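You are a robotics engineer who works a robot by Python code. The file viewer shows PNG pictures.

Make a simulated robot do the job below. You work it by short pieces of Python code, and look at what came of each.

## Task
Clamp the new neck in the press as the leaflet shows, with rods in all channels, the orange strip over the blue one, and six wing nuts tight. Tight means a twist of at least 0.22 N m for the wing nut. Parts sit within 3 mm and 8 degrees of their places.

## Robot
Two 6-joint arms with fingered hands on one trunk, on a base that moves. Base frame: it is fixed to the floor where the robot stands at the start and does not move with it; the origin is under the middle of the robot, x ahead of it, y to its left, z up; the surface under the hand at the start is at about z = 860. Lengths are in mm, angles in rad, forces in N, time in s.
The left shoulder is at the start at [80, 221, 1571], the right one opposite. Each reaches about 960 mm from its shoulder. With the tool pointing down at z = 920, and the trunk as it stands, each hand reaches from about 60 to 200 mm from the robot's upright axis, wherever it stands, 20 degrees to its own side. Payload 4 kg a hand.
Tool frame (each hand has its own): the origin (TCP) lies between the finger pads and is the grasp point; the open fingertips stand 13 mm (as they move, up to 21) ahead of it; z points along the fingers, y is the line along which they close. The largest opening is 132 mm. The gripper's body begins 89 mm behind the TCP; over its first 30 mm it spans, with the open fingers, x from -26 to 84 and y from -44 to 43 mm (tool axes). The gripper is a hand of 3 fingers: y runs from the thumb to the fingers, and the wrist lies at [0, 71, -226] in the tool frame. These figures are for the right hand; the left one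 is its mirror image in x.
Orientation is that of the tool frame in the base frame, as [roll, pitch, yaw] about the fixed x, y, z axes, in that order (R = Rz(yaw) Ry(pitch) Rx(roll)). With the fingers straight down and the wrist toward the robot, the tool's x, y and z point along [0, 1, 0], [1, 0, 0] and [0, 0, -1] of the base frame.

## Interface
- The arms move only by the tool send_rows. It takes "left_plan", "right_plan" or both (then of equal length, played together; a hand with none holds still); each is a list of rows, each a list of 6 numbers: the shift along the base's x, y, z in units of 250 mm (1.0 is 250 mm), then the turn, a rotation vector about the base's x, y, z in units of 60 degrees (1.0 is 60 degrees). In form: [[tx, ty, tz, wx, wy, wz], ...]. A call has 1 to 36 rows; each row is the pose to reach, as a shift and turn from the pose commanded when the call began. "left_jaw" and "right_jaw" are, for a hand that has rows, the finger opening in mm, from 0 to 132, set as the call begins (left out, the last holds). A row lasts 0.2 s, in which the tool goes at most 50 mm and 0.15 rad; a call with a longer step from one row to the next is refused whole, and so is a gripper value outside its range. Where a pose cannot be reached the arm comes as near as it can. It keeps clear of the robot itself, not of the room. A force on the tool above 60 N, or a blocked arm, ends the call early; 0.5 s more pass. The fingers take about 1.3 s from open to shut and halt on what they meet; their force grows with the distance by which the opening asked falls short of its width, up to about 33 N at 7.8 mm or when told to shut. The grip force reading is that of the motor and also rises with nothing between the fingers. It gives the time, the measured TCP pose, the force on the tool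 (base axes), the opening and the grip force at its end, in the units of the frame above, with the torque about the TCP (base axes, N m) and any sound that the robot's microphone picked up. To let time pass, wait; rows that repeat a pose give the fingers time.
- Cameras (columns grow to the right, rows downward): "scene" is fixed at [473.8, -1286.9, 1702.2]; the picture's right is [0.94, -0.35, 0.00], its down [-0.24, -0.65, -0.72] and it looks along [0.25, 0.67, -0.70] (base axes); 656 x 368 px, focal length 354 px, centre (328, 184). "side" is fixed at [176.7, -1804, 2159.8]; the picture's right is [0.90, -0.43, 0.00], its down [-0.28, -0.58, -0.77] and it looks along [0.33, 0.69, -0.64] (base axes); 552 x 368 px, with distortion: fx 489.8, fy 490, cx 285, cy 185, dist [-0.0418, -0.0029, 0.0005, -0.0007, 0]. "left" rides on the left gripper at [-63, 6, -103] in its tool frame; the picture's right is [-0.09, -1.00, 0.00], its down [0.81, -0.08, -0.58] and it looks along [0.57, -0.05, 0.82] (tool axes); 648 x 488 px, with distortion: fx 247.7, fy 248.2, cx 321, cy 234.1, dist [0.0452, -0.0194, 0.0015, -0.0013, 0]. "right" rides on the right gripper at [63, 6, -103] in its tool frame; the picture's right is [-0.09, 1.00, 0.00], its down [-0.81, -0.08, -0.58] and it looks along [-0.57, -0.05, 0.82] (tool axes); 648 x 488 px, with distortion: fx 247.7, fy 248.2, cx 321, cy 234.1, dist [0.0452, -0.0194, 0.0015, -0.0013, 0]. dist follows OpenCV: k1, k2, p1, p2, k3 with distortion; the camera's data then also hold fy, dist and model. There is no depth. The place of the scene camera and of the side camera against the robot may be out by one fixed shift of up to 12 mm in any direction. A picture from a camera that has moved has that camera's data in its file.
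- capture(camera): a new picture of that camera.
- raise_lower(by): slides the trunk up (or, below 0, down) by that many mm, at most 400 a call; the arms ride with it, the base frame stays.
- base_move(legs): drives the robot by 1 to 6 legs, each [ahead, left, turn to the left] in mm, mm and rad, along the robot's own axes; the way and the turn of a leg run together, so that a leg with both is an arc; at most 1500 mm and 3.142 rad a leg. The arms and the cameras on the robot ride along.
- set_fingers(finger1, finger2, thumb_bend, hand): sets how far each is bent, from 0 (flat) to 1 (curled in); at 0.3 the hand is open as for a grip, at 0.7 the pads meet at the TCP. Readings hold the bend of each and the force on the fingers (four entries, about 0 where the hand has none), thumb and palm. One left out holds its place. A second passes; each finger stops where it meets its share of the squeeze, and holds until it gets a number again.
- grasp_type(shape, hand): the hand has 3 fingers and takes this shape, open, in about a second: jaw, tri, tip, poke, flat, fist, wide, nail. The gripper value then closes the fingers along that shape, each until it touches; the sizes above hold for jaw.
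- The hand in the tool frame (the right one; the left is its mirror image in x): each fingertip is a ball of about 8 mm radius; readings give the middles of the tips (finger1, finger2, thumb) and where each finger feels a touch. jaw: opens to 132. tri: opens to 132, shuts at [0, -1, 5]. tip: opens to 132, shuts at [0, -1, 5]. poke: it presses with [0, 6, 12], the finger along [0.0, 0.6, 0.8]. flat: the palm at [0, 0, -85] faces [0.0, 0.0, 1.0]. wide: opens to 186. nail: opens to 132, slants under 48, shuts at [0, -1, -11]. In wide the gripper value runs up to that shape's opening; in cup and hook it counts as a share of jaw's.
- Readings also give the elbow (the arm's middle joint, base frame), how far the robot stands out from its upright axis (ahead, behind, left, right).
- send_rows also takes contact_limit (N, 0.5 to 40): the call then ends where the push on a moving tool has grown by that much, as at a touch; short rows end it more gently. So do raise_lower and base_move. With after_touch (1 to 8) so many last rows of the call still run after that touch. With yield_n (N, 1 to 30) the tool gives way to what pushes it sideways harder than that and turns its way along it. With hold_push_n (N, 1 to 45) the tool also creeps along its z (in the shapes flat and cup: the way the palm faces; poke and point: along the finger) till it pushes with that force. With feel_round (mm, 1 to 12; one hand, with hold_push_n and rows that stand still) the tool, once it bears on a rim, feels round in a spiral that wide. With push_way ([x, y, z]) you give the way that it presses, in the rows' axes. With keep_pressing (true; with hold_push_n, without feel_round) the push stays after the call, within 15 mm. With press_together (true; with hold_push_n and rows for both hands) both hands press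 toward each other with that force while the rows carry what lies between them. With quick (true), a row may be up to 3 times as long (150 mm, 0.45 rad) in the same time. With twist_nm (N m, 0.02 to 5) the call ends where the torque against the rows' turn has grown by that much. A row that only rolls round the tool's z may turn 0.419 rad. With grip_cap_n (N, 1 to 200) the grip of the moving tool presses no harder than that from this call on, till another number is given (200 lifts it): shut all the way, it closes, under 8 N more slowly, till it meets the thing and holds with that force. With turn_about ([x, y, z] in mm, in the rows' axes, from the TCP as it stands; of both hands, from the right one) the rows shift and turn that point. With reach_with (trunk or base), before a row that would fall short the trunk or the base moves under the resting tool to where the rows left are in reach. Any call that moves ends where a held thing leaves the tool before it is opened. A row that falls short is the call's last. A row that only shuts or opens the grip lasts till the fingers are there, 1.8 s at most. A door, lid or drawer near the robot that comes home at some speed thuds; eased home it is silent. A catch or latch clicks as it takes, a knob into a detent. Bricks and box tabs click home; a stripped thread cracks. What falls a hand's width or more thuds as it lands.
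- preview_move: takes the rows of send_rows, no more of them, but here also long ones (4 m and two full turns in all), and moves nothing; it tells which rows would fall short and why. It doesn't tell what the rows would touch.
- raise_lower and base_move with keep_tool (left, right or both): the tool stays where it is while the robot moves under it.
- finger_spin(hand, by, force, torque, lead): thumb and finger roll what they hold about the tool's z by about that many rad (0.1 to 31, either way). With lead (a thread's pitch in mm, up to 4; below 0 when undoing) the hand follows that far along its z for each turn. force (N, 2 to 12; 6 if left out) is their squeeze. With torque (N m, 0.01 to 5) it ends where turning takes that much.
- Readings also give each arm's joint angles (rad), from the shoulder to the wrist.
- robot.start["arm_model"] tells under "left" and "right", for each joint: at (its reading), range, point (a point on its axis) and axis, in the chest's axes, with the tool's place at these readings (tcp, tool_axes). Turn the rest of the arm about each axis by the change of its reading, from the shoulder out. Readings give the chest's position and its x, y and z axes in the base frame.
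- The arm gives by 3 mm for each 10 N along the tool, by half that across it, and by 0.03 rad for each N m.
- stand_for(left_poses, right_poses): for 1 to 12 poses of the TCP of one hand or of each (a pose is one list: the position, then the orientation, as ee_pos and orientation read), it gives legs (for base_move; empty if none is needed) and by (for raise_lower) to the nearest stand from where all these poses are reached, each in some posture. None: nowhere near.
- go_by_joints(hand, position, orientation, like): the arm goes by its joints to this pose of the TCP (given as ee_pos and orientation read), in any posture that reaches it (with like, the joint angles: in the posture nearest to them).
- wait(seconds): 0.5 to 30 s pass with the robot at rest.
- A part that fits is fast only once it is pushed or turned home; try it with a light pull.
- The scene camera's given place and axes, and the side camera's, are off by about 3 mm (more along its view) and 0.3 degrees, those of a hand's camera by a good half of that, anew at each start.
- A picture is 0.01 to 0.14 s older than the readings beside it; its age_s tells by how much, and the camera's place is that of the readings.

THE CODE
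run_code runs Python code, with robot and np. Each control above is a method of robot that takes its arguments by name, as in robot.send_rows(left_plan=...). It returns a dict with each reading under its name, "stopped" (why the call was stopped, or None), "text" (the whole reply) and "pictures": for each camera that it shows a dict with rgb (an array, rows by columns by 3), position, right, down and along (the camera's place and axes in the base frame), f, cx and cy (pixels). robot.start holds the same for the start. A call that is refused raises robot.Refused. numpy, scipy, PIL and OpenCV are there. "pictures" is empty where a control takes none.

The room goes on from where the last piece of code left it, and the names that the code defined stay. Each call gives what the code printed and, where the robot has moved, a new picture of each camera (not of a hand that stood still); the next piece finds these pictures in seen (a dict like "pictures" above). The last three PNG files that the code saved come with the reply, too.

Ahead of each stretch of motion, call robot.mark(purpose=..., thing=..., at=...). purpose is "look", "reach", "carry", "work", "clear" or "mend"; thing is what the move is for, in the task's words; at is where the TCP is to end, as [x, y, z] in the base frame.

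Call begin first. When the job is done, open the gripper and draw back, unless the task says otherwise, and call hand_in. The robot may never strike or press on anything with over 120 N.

Request:
begin()

```text
The code runs in /workdir/runs/start0.
clock: 0.0
left_ee_pos: [633.0, 220.3, 984.8]
left_orientation: [-3.14, -0.001, 1.571]
left_force: [-0.1, -0.4, 0.1]
left_torque: [-0.01, 0.01, 0.0]
left_width: 131.8
left_finger_force: 0.0
left_shape: jaw
left_bend: [0.3, 0.3, 0.3]
left_finger forces: [0.1, 0.0, 0.0, 0.0, 0.0, 0.0]
left_fingertips: [[-12.1, 73.4, 5.3], [12.6, 73.9, 4.5], [0.4, -74.4, 4.3]]
left_joint angles: [-0.002, 0.824, 0.0, 0.469, 0.0, -1.99, 0.0]
left_elbow: [383.6, 223.2, 1345.7]
right_ee_pos: [600.9, -222.6, 942.6]
right_orientation: [3.141, 0.002, 1.572]
right_force: [-0.2, -0.6, 0.4]
right_torque: [0.02, -0.01, 0.01]
right_width: 132.0
right_finger_force: 0.1
right_shape: jaw
right_bend: [0.3, 0.3, 0.3]
right_finger forces: [0.0, 0.0, 0.0, 0.0, 0.1, 0.0]
right_fingertips: [[11.7, 73.9, 4.6], [-13.0, 74.3, 5.5], [0.0, -74.5, 3.9]]
right_joint angles: [0.0, 0.714, 0.0, 0.541, 0.0, -1.951, 0.0]
right_elbow: [352.4, -222.7, 1313.7]
trunk travel left (down, up): [-823.0, 17.0]
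robot x, y, heading: [2.6, -1.3, 0.0]
stands out: [759.0, 290.0, 293.0, 293.0]
chest position: [6.2, 0.2, 1571.2]
chest axes: [[1.0, 0.0, -0.0038], [0.0, 1.0, 0.0], [0.0038, 0.0, 1.0]]
at 0 s; pictures: scene, right, left, side
```

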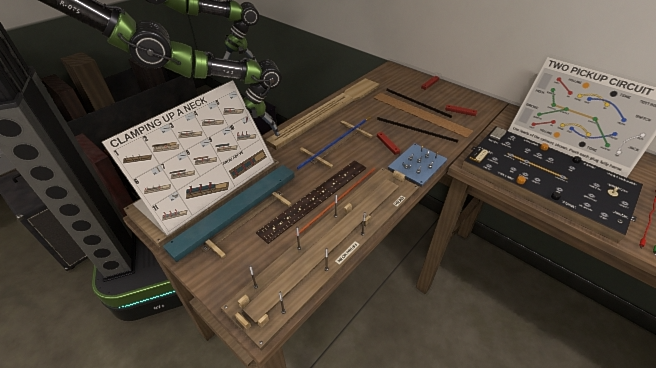

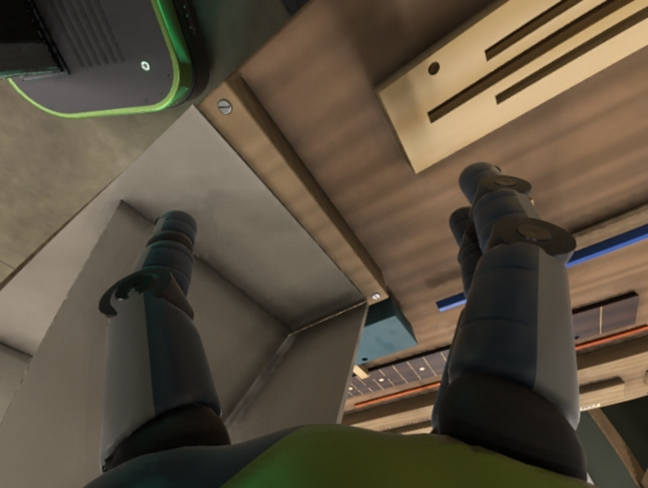

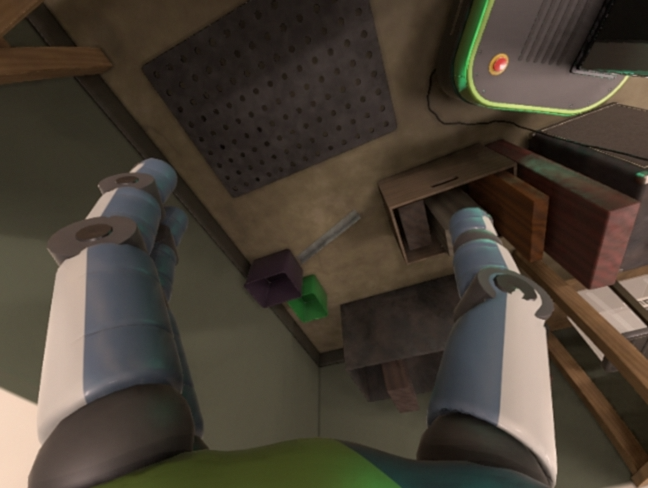

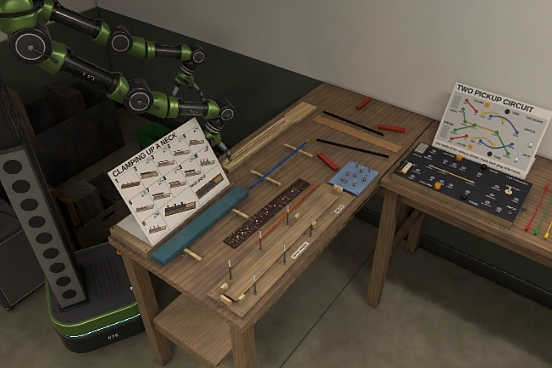

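```python
import numpy as np, cv2, os
from PIL import Image
print(os.getcwd())
S=robot.start
print(S.keys())
for k,v in S['pictures'].items():
    print(k,{a:(b if a!='rgb' else b.shape) for a,b in v.items()})
print(S['arm_model'])
def crop(p,x0,y0,x1,y1,s,name):
    im=p['rgb'] if isinstance(p,dict) else p
    c=Image.fromarray(im[y0:y1,x0:x1]).resize((int((x1-x0)*s),int((y1-y0)*s)),Image.LANCZOS)
    c.save(name)
P=S['pictures']
crop(P['scene'],90,70,290,245,6,'a.png')
crop(P['scene'],150,50,500,360,4,'b.png')
crop(P['side'],100,80,430,330,4,'c.png')
```

```text
/workdir/runs/start0
dict_keys(['stopped', 'text', 'clock', 'left_ee_pos', 'left_orientation', 'left_force', 'left_torque', 'left_width', 'left_finger_force', 'left_shape', 'left_bend', 'left_finger forces', 'left_fingertips', 'left_joint angles', 'left_elbow', 'right_ee_pos', 'right_orientation', 'right_force', 'right_torque', 'right_width', 'right_finger_force', 'right_shape', 'right_bend', 'right_finger forces', 'right_fingertips', 'right_joint angles', 'right_elbow', 'trunk travel left (down, up)', 'robot x, y, heading', 'stands out', 'chest position', 'chest axes', 'pictures', 'arm_model'])
scene {'position': array([  473.8, -1286.9,  1702.2]), 'right': array([ 0.9372, -0.3487,  0.    ]), 'down': array([-0.2431, -0.6536, -0.7167]), 'along': array([ 0.2499,  0.6718, -0.6973]), 'f': 354.1, 'cx': 328.0, 'cy': 184.0, 'age_s': 0.09, 'rgb': (368, 656, 3)}
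right {'position': array([ 607.5, -158.1, 1045.8]), 'right': array([ 0.9957, -0.0928, -0.0021]), 'down': array([-0.0748, -0.8152,  0.5744]), 'along': array([-0.055 , -0.5717, -0.8187]), 'f': 247.7, 'cx': 321.0, 'cy': 234.1, 'fy': 248.2, 'dist': array([ 0.0452, -0.0194,  0.0015, -0.0013,  0.    ]), 'model': 'radial', 'age_s': 0.039, 'rgb': (488, 648, 3)}
left {'position': array([ 639. ,  157.3, 1088.7]), 'right': array([-0.9956, -0.0928,  0.0021]), 'down': array([-0.0748,  0.8143,  0.5756]), 'along': array([-0.0551,  0.573 , -0.8177]), 'f': 247.7, 'cx': 321.0, 'cy': 234.1, 'fy': 248.2, 'dist': array([ 0.0452, -0.0194,  0.0015, -0.0013,  0.    ]), 'model': 'radial', 'age_s': 0.029, 'rgb': (488, 648, 3)}
side {'position': array([  176.7, -1804. ,  2159.8]), 'right': array([ 0.9024, -0.4308,  0.    ]), 'down': array([-0.2765, -0.5791, -0.7669]), 'along': array([ 0.3304,  0.6921, -0.6417]), 'f': 489.8, 'cx': 285.0, 'cy': 185.0, 'fy': 490.0, 'dist': array([-0.0418, -0.0029,  0.0005, -0.0007,  0.    ]), 'model': 'radial', 'age_s': 0.073, 'rgb': (368, 552, 3)}
{'left': {'at': [-0.00122, 0.82397, 0.0, 0.46897, 0.00035, -1.98898, 0.00052], 'range': [[-1.8675, 1.8675], [-1.15192, 2.16421], [0.0, 0.0], [0.03491, 2.56563], [-2.86234, 2.86234], [-2.00713, 2.00713], [-3.00197, 3.00197]], 'point': [[73.7, 220.8, 104.0], [74.1, 220.8, 0.4], [156.9, 220.8, -75.7], [375.9, 220.5, -225.3], [471.0, 220.4, -291.5], [694.9, 220.1, -354.4], [650.2, 220.2, -408.3]], 'axis': [[-0.0038, 0.0, 1.0], [-0.0011, -1.0, 0.0], [0.0, 0.0, 0.0], [-0.0011, -1.0, 0.0], [-0.9627, 0.0011, 0.2705], [-0.001, -1.0, 0.0003], [0.6381, -0.0004, 0.7699]], 'slides': [False, False, False, False, False, False, False], 'tcp': [625.6, 220.2, -580.4], 'tool_axes': [[0.0006, 1.0, 0.0], [1.0, -0.0006, 0.0061], [0.0061, 0.0, -1.0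]]}, 'right': {'at': [0.0, 0.71436, 0.0, 0.54035, 0.0, -1.95075, 0.0], 'range': [[-1.8675, 1.8675], [-1.15192, 2.16421], [0.0, 0.0], [0.03491, 2.56563], [-2.86234, 2.86234], [-2.00713, 2.00713], [-3.00197, 3.00197]], 'point': [[73.7, -220.8, 104.0], [74.1, -220.8, 0.4], [148.1, -220.8, -84.3], [349.4, -220.8, -257.0], [441.9, -220.8, -326.7], [663.2, -220.8, -398.1], [618.6, -220.8, -452.0]], 'axis': [[0.0038, 0.0, -1.0], [0.0, -1.0, 0.0], [0.0, 0.0, 0.0], [0.0, -1.0, 0.0], [0.9517, 0.0, -0.3071], [0.0, -1.0, 0.0001], [-0.6381, -0.0001, -0.7699]], 'slides': [False, False, False, False, False, False, False], 'tcp': [593.9, -220.8, -624.2], 'tool_axes': [[0.0, 1.0, -0.0001], [1.0, 0.0, 0.0061], [0.0061, -0.0001, -1.0]]}}
at 0 s; pictures: a.png, b.png, c.png
```

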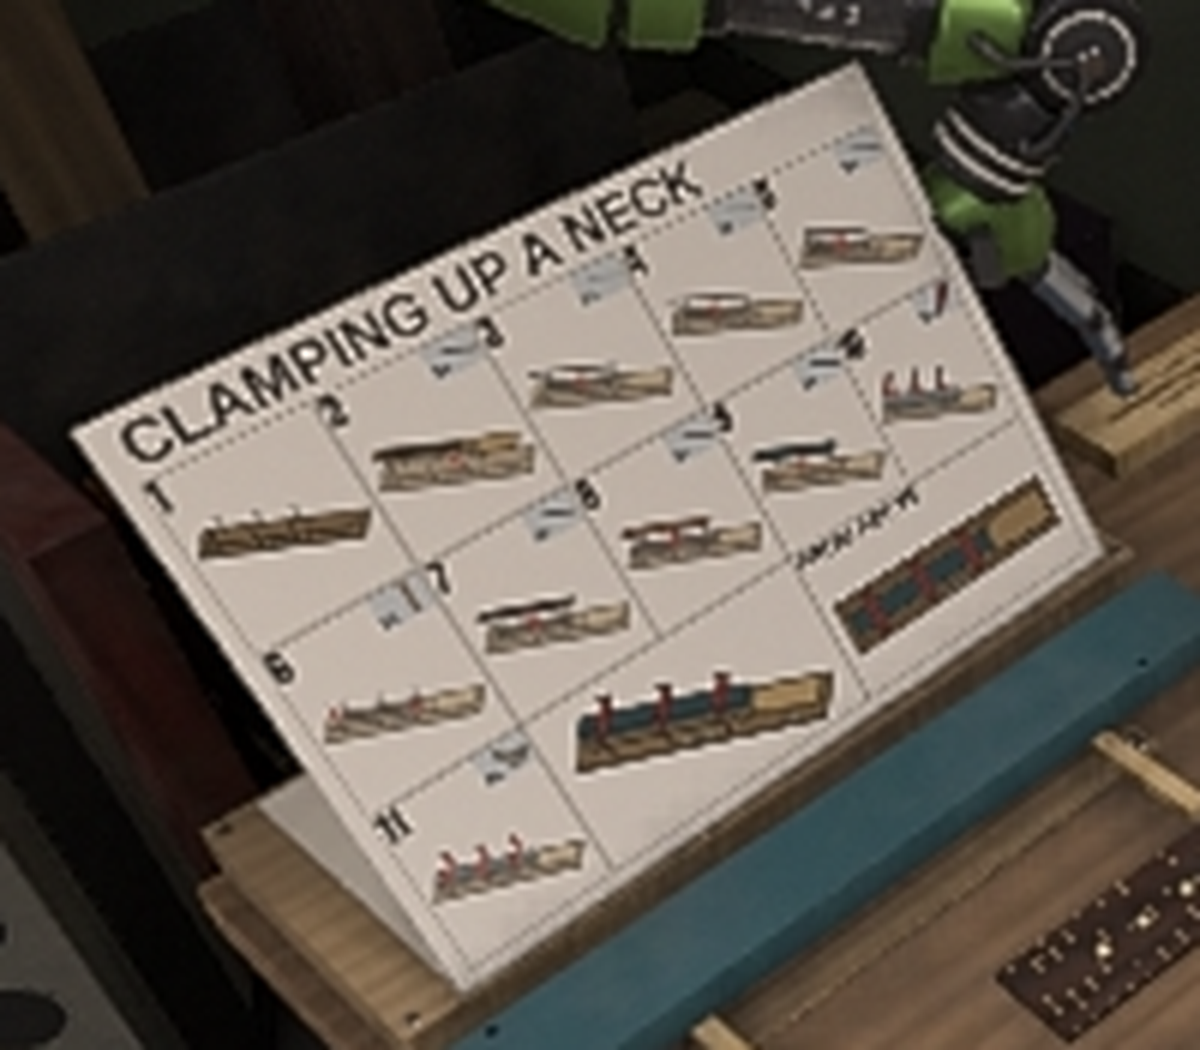

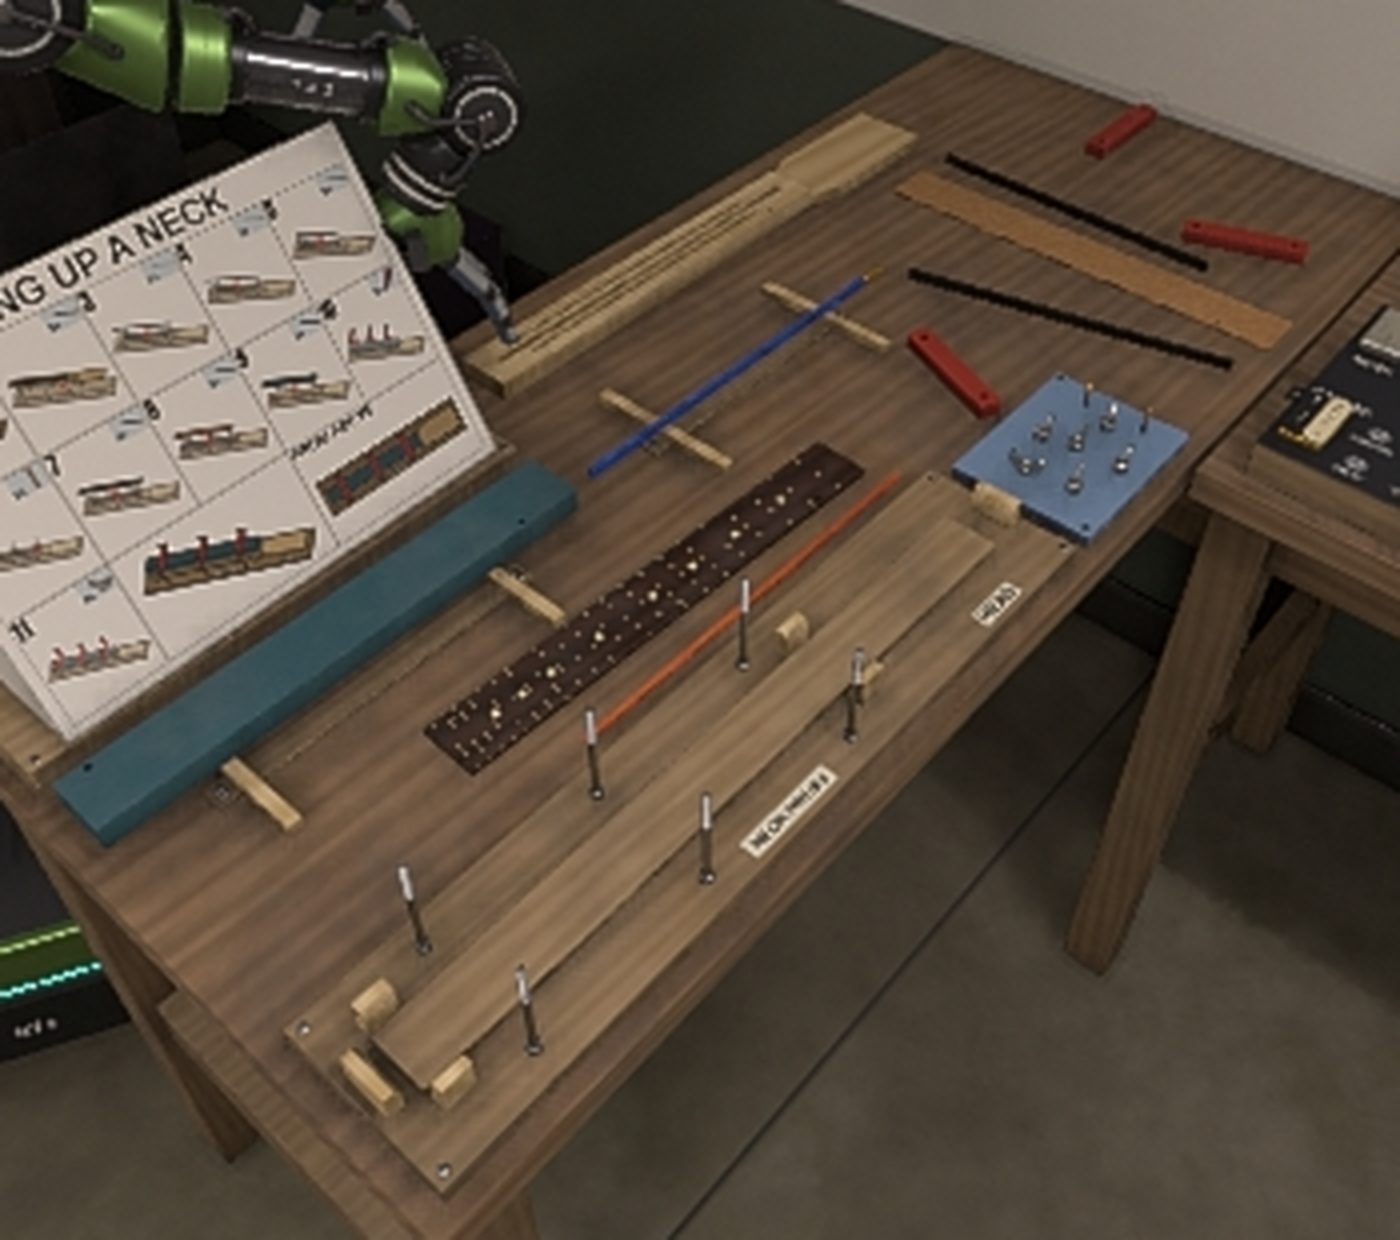

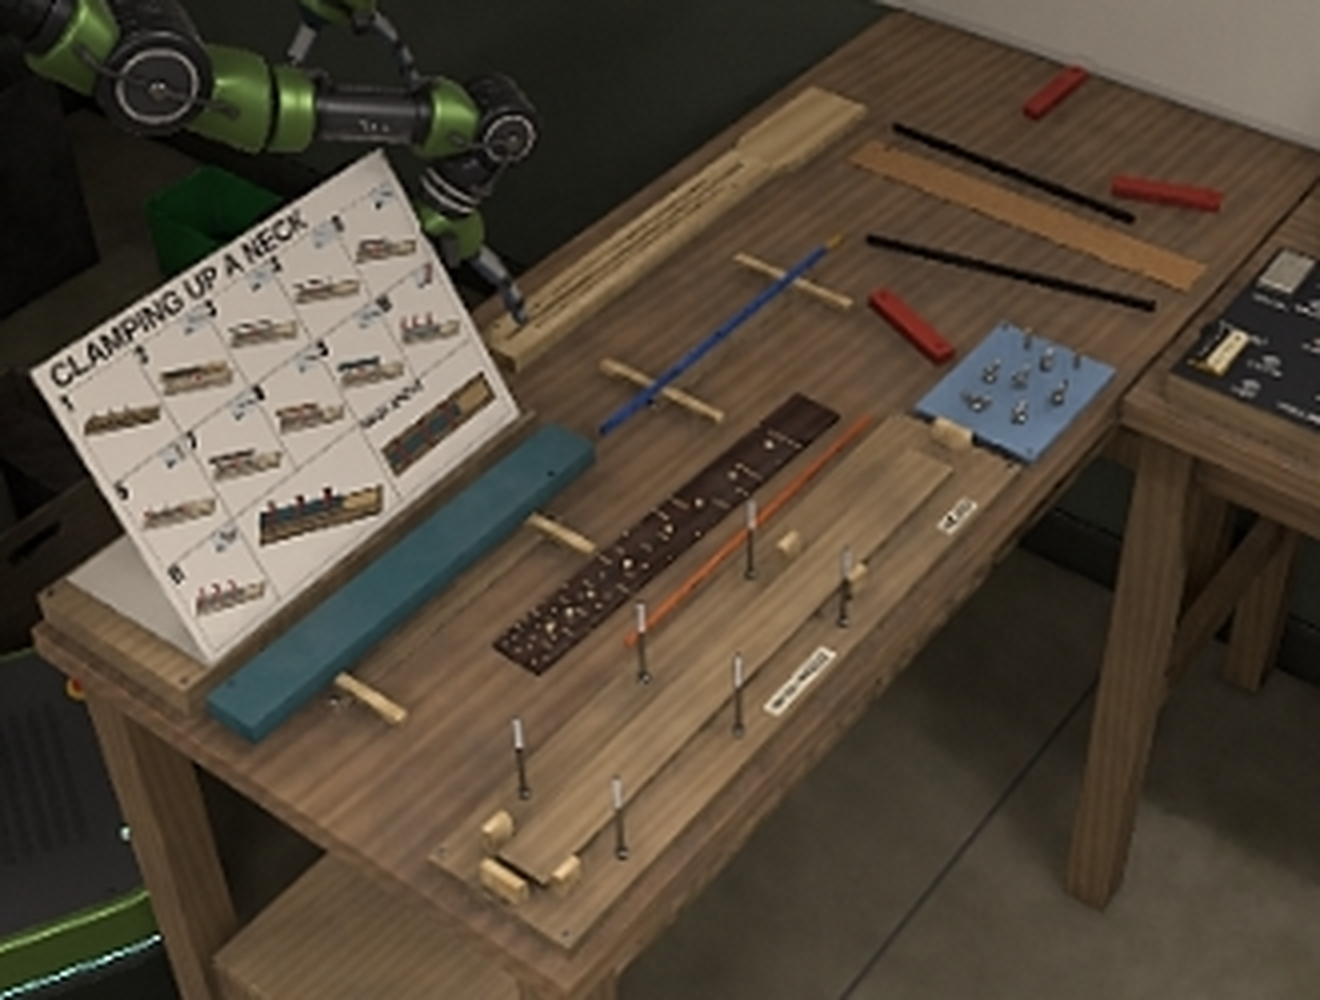

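```python
from scipy.spatial.transform import Rotation as Rot
from PIL import ImageDraw
def K_of(p):
    return np.array([[p['f'],0,p['cx']],[0,p.get('fy',p['f']),p['cy']],[0,0,1.]]), np.array(p.get('dist',np.zeros(5)),float)
def Rc(p):
    R=np.array([p['right'],p['down'],p['along']],float)
    u,s,vt=np.linalg.svd(R); return u@vt
def proj(p,X):
    X=np.asarray(X,float); sh=X.shape[:-1]
    Xc=(X.reshape(-1,3)-p['position'])@Rc(p).T
    K,d=K_of(p)
    x=Xc[:,0]/Xc[:,2]; y=Xc[:,1]/Xc[:,2]
    r2=x*x+y*y; bad=(Xc[:,2]<=1)|(r2>3.2)
    k=1+d[0]*r2+d[1]*r2**2+d[4]*r2**3
    xd=x*k+2*d[2]*x*y+d[3]*(r2+2*x*x); yd=y*k+d[2]*(r2+2*y*y)+2*d[3]*x*y
    uv=np.stack([K[0,0]*xd+K[0,2],K[1,1]*yd+K[1,2]],-1)
    uv[bad]=-1000
    return uv.reshape(sh+(2,))
def ray(p,uv):
    K,d=K_of(p)
    uv=np.asarray(uv,float).reshape(-1,1,2)
    n=cv2.undistortPointsIter(uv,K,d,None,None,(cv2.TERM_CRITERIA_COUNT|cv2.TERM_CRITERIA_EPS,50,1e-9)).reshape(-1,2)
    v=np.c_[n,np.ones(len(n))]@Rc(p)
    return v/np.linalg.norm(v,axis=1,keepdims=True)
def onz(p,uv,z):
    v=ray(p,uv); t=(z-p['position'][2])/v[:,2]
    r=p['position']+v*t[:,None]
    return r[0] if len(r)==1 else r
def tri(obs):
    A=np.zeros((3,3));b=np.zeros(3);L=[]
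    for p,uv in obs:
        v=ray(p,uv)[0]; M=np.eye(3)-np.outer(v,v); A+=M;b+=M@p['position'];L.append((M,p['position']))
    X=np.linalg.solve(A,b)
    return X,[round(float(np.linalg.norm(M@(X-c))),2) for M,c in L]
def avg(cam,n=12):
    ims=[]
    for i in range(n):
        r=robot.capture(camera=cam); p=r['pictures'][cam]; ims.append(p['rgb'].astype(float))
    p=dict(p); p['rgb']=np.clip(np.mean(ims,0)+.5,0,255).astype(np.uint8); return p
def ortho(p,z,x0,x1,y0,y1,s=1.,name=None,grid=50,o=None,ang=0.,gain=1.):
    # picture right = frame x, up = frame y
    xs=np.arange(x0,x1,1/s); ys=np.arange(y1,y0,-1/s)
    X,Y=np.meshgrid(xs,ys)
    c,sn=np.cos(ang),np.sin(ang); o=(0,0) if o is None else o
    W=np.stack([o[0]+c*X-sn*Y,o[1]+sn*X+c*Y,np.full_like(X,z)],-1)
    uv=proj(p,W).astype(np.float32)
    im=cv2.remap(p['rgb'],uv[...,0],uv[...,1],cv2.INTER_CUBIC)
    if gain!=1: im=np.clip(im.astype(float)*gain,0,255).astype(np.uint8)
    if name:
        I=Image.fromarray(im); D=ImageDraw.Draw(I,'RGBA')
        if grid:
            for gx in np.arange(np.ceil(x0/grid)*grid,x1,grid):
                D.line([((gx-x0)*s,0),((gx-x0)*s,I.size[1])],fill=(0,255,255,60)); D.text(((gx-x0)*s+2,2),'%g'%gx,fill=(255,255,0,255))
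            for gy in np.arange(np.ceil(y0/grid)*grid,y1,grid):
                D.line([(0,(y1-gy)*s),(I.size[0],(y1-gy)*s)],fill=(0,255,255,60)); D.text((2,(y1-gy)*s+2),'%g'%gy,fill=(255,255,0,255))
        I.save(name)
    return im
r=robot.capture(camera='scene'); print(r['text'], r.keys())
sc0=avg('scene'); sd0=avg('side')
ortho(sc0,860,0,2000,-1300,300,0.7,'a.png',100)
ortho(sd0,860,0,2000,-1300,300,0.7,'b.png',100)
ortho(sd0,0,-800,2400,-2200,1000,0.35,'c.png',200)
```

```text
taken dict_keys(['stopped', 'text', 'taken', 'pictures'])
at 0 s; pictures: a.png, b.png, c.png
```

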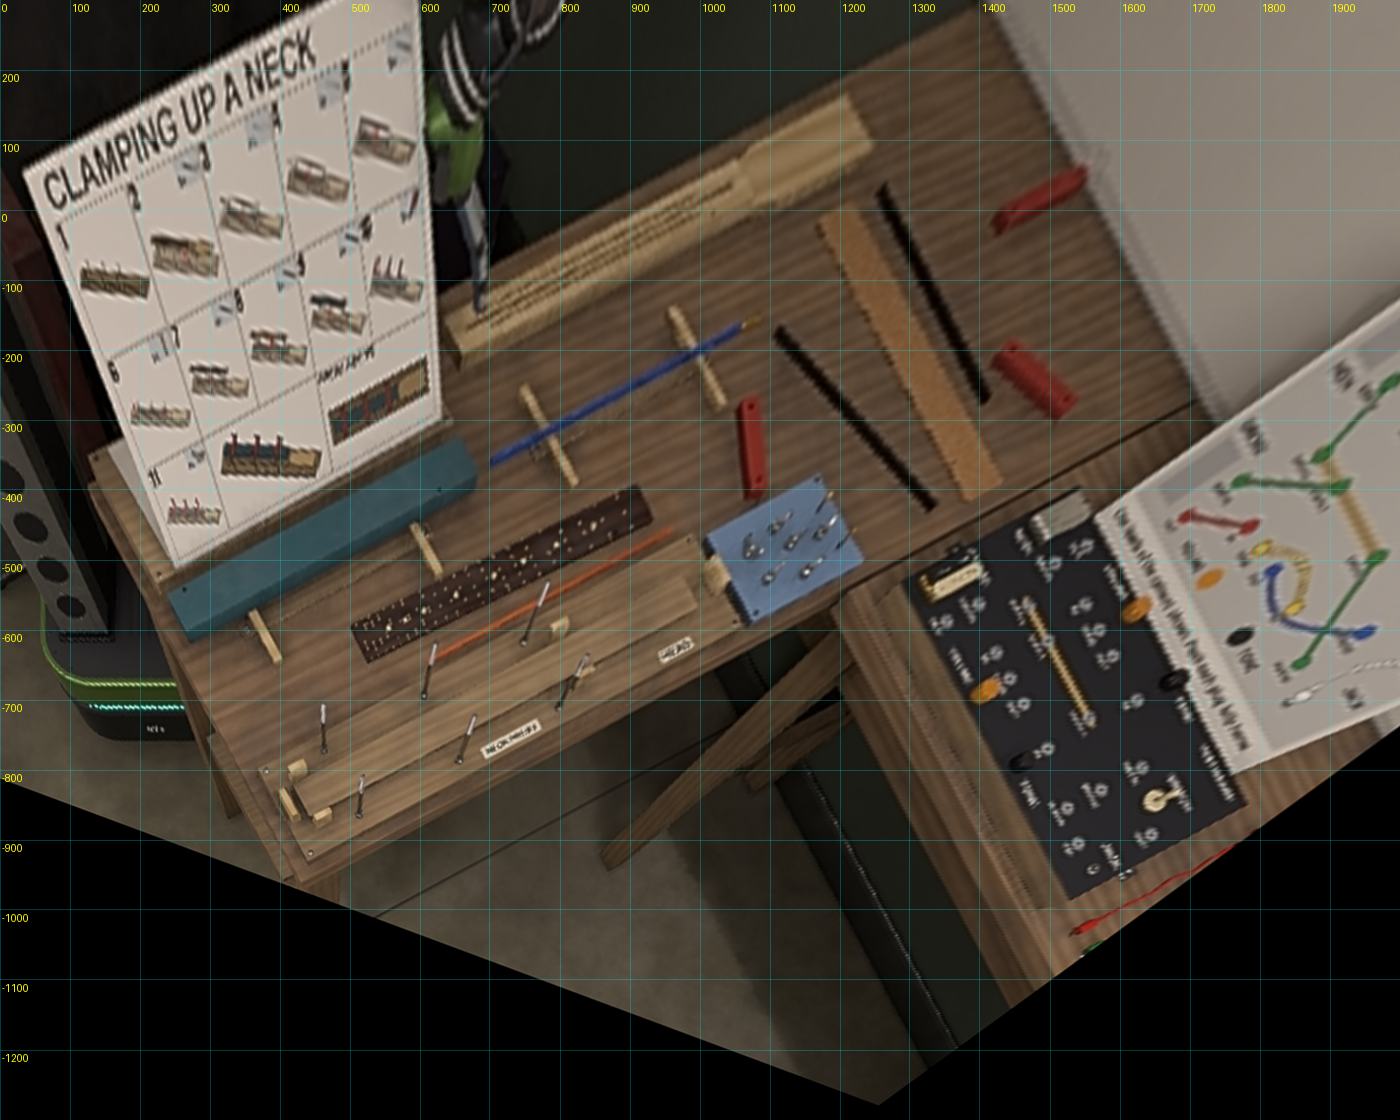

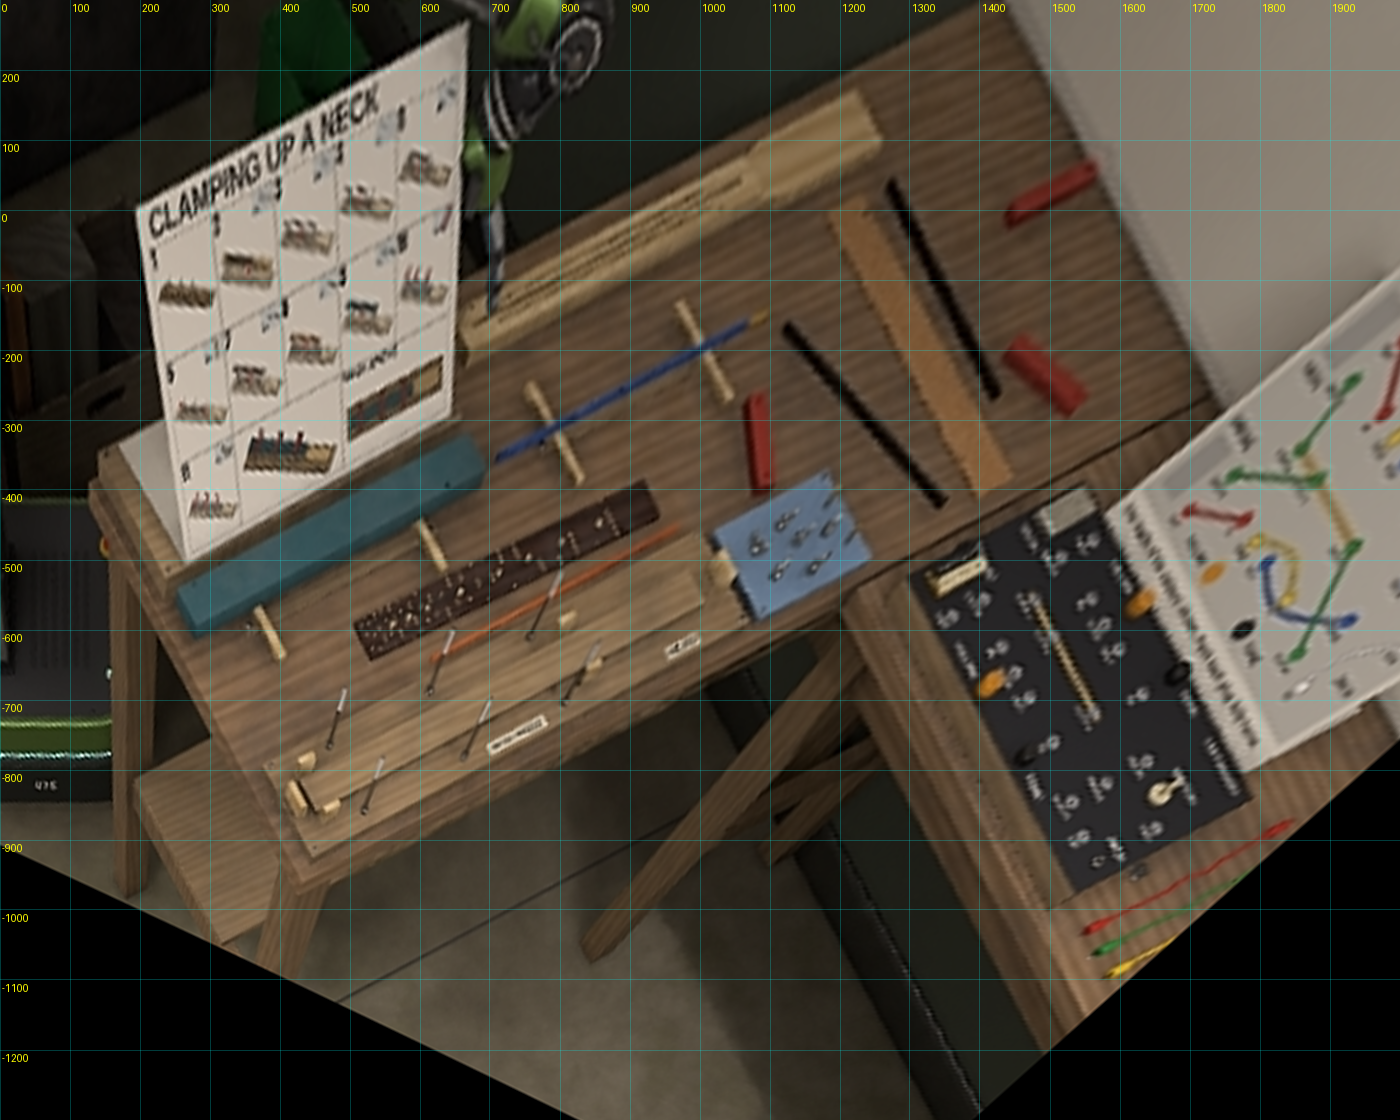

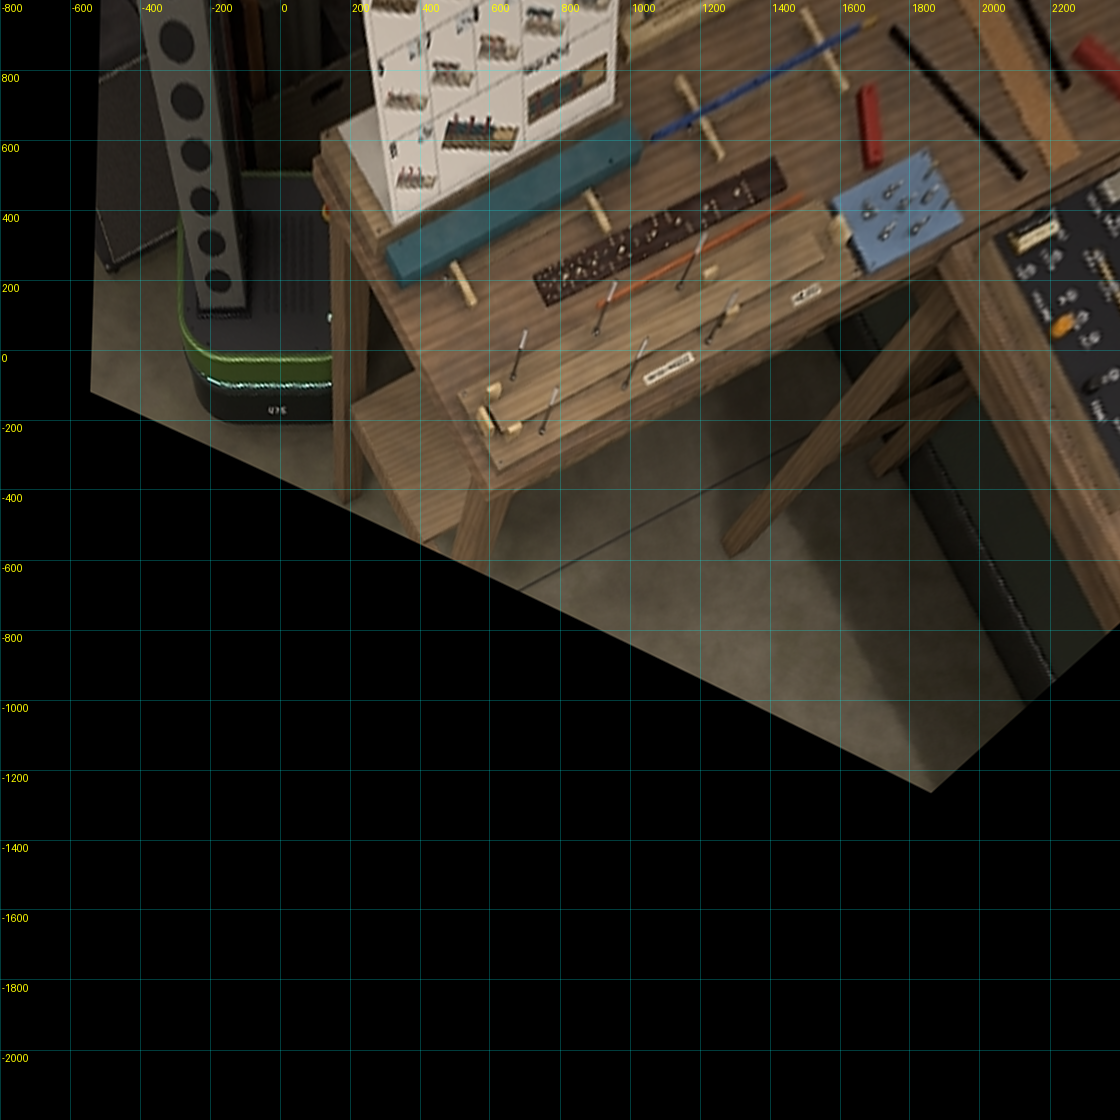

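```python
L0=avg('left',6); R0=avg('right',6)
BO=np.array([428.,-962.]); BA=np.radians(28.1)
ortho(sc0,0,-1600,1800,-1400,2200,0.3,'a.png',200,BO,BA,1.6)
ortho(L0,0,-1600,1800,-1400,2600,0.3,'b.png',200,BO,BA,1.6)
ortho(R0,0,-1600,1800,-1400,2200,0.3,'c.png',200,BO,BA,1.6)
```

```text
at 0 s; pictures: a.png, b.png, c.png
```

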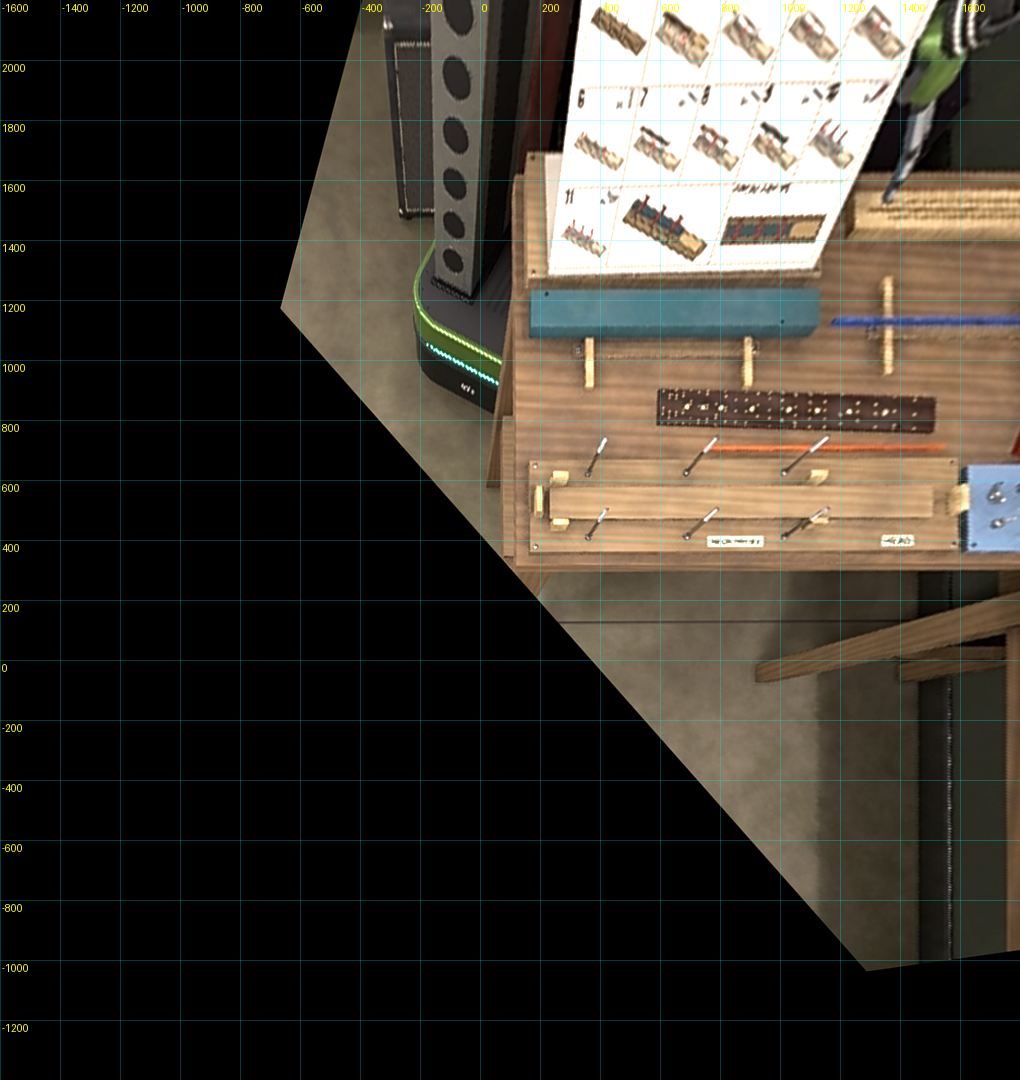

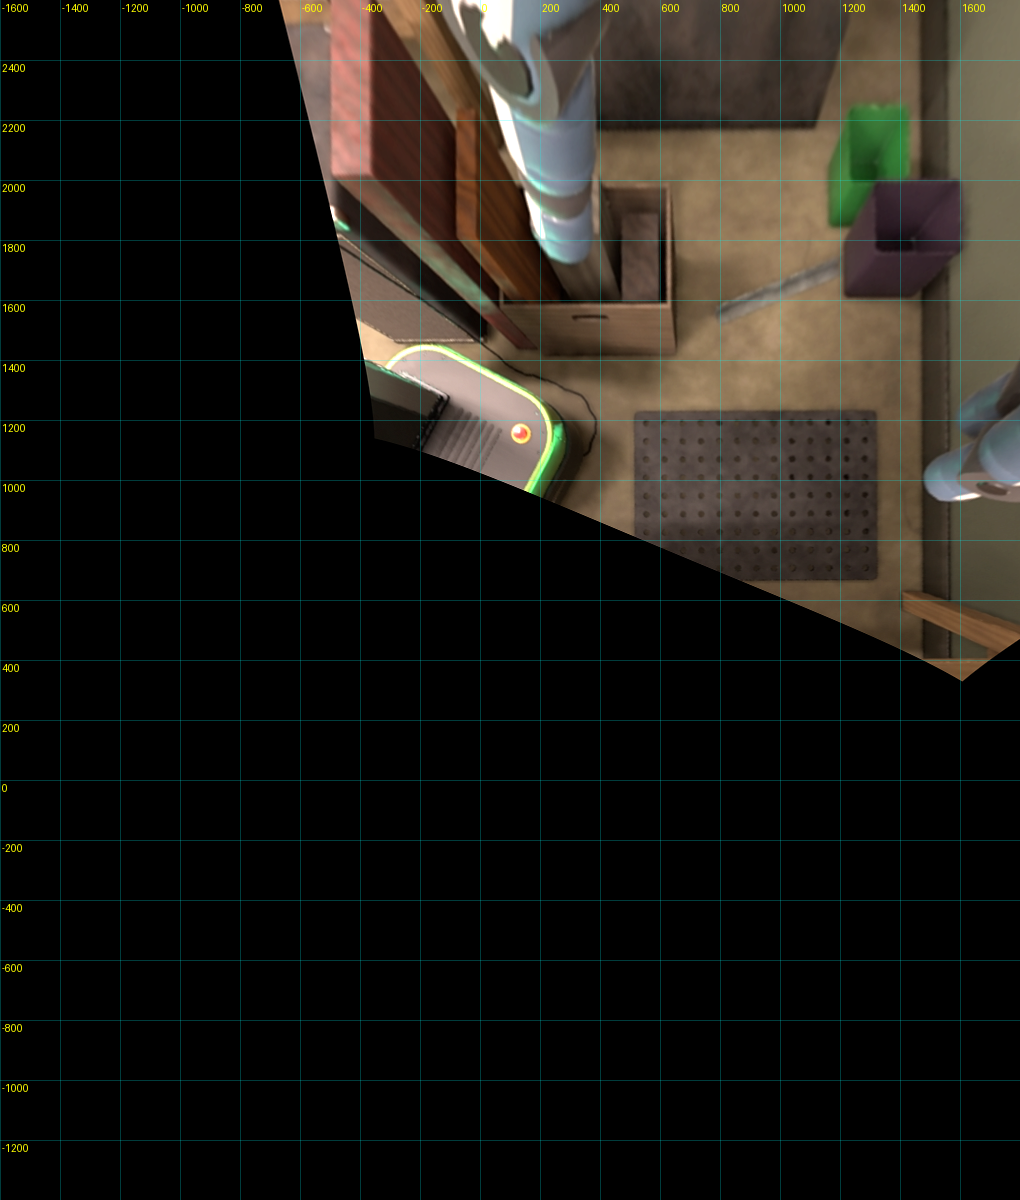

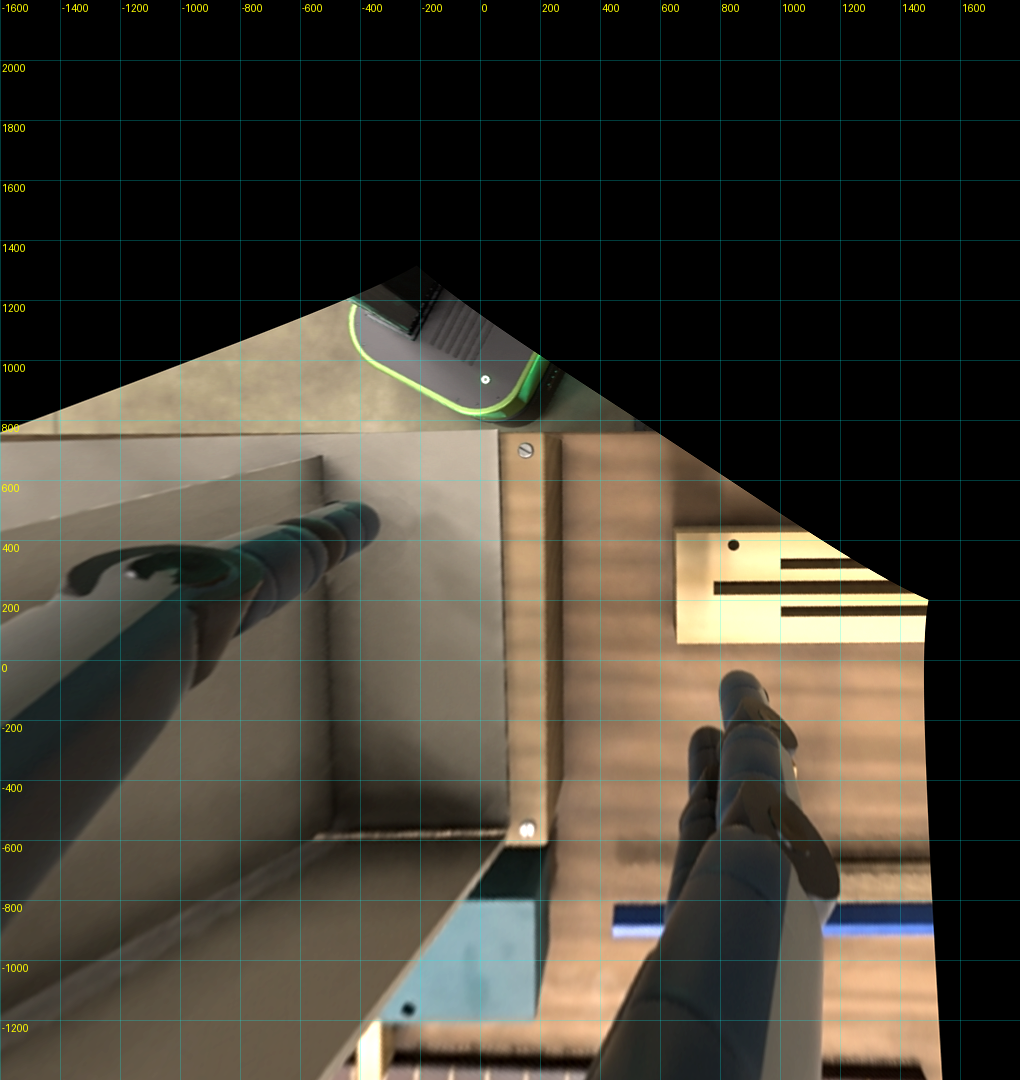

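```python
def show(p,name,s=2,gamma=0.7,box=None):
    im=p['rgb'] if isinstance(p,dict) else p
    if box: im=im[box[1]:box[3],box[0]:box[2]]
    im=(255*(im/255.)**gamma).astype(np.uint8)
    Image.fromarray(im).resize((int(im.shape[1]*s),int(im.shape[0]*s)),Image.LANCZOS).save(name)
show(sc0,'a.png',2.2,0.6); show(sd0,'b.png',2.5,0.6); show(L0,'c.png',2,0.6)
```

```text
at 0 s; pictures: a.png, b.png, c.png
```

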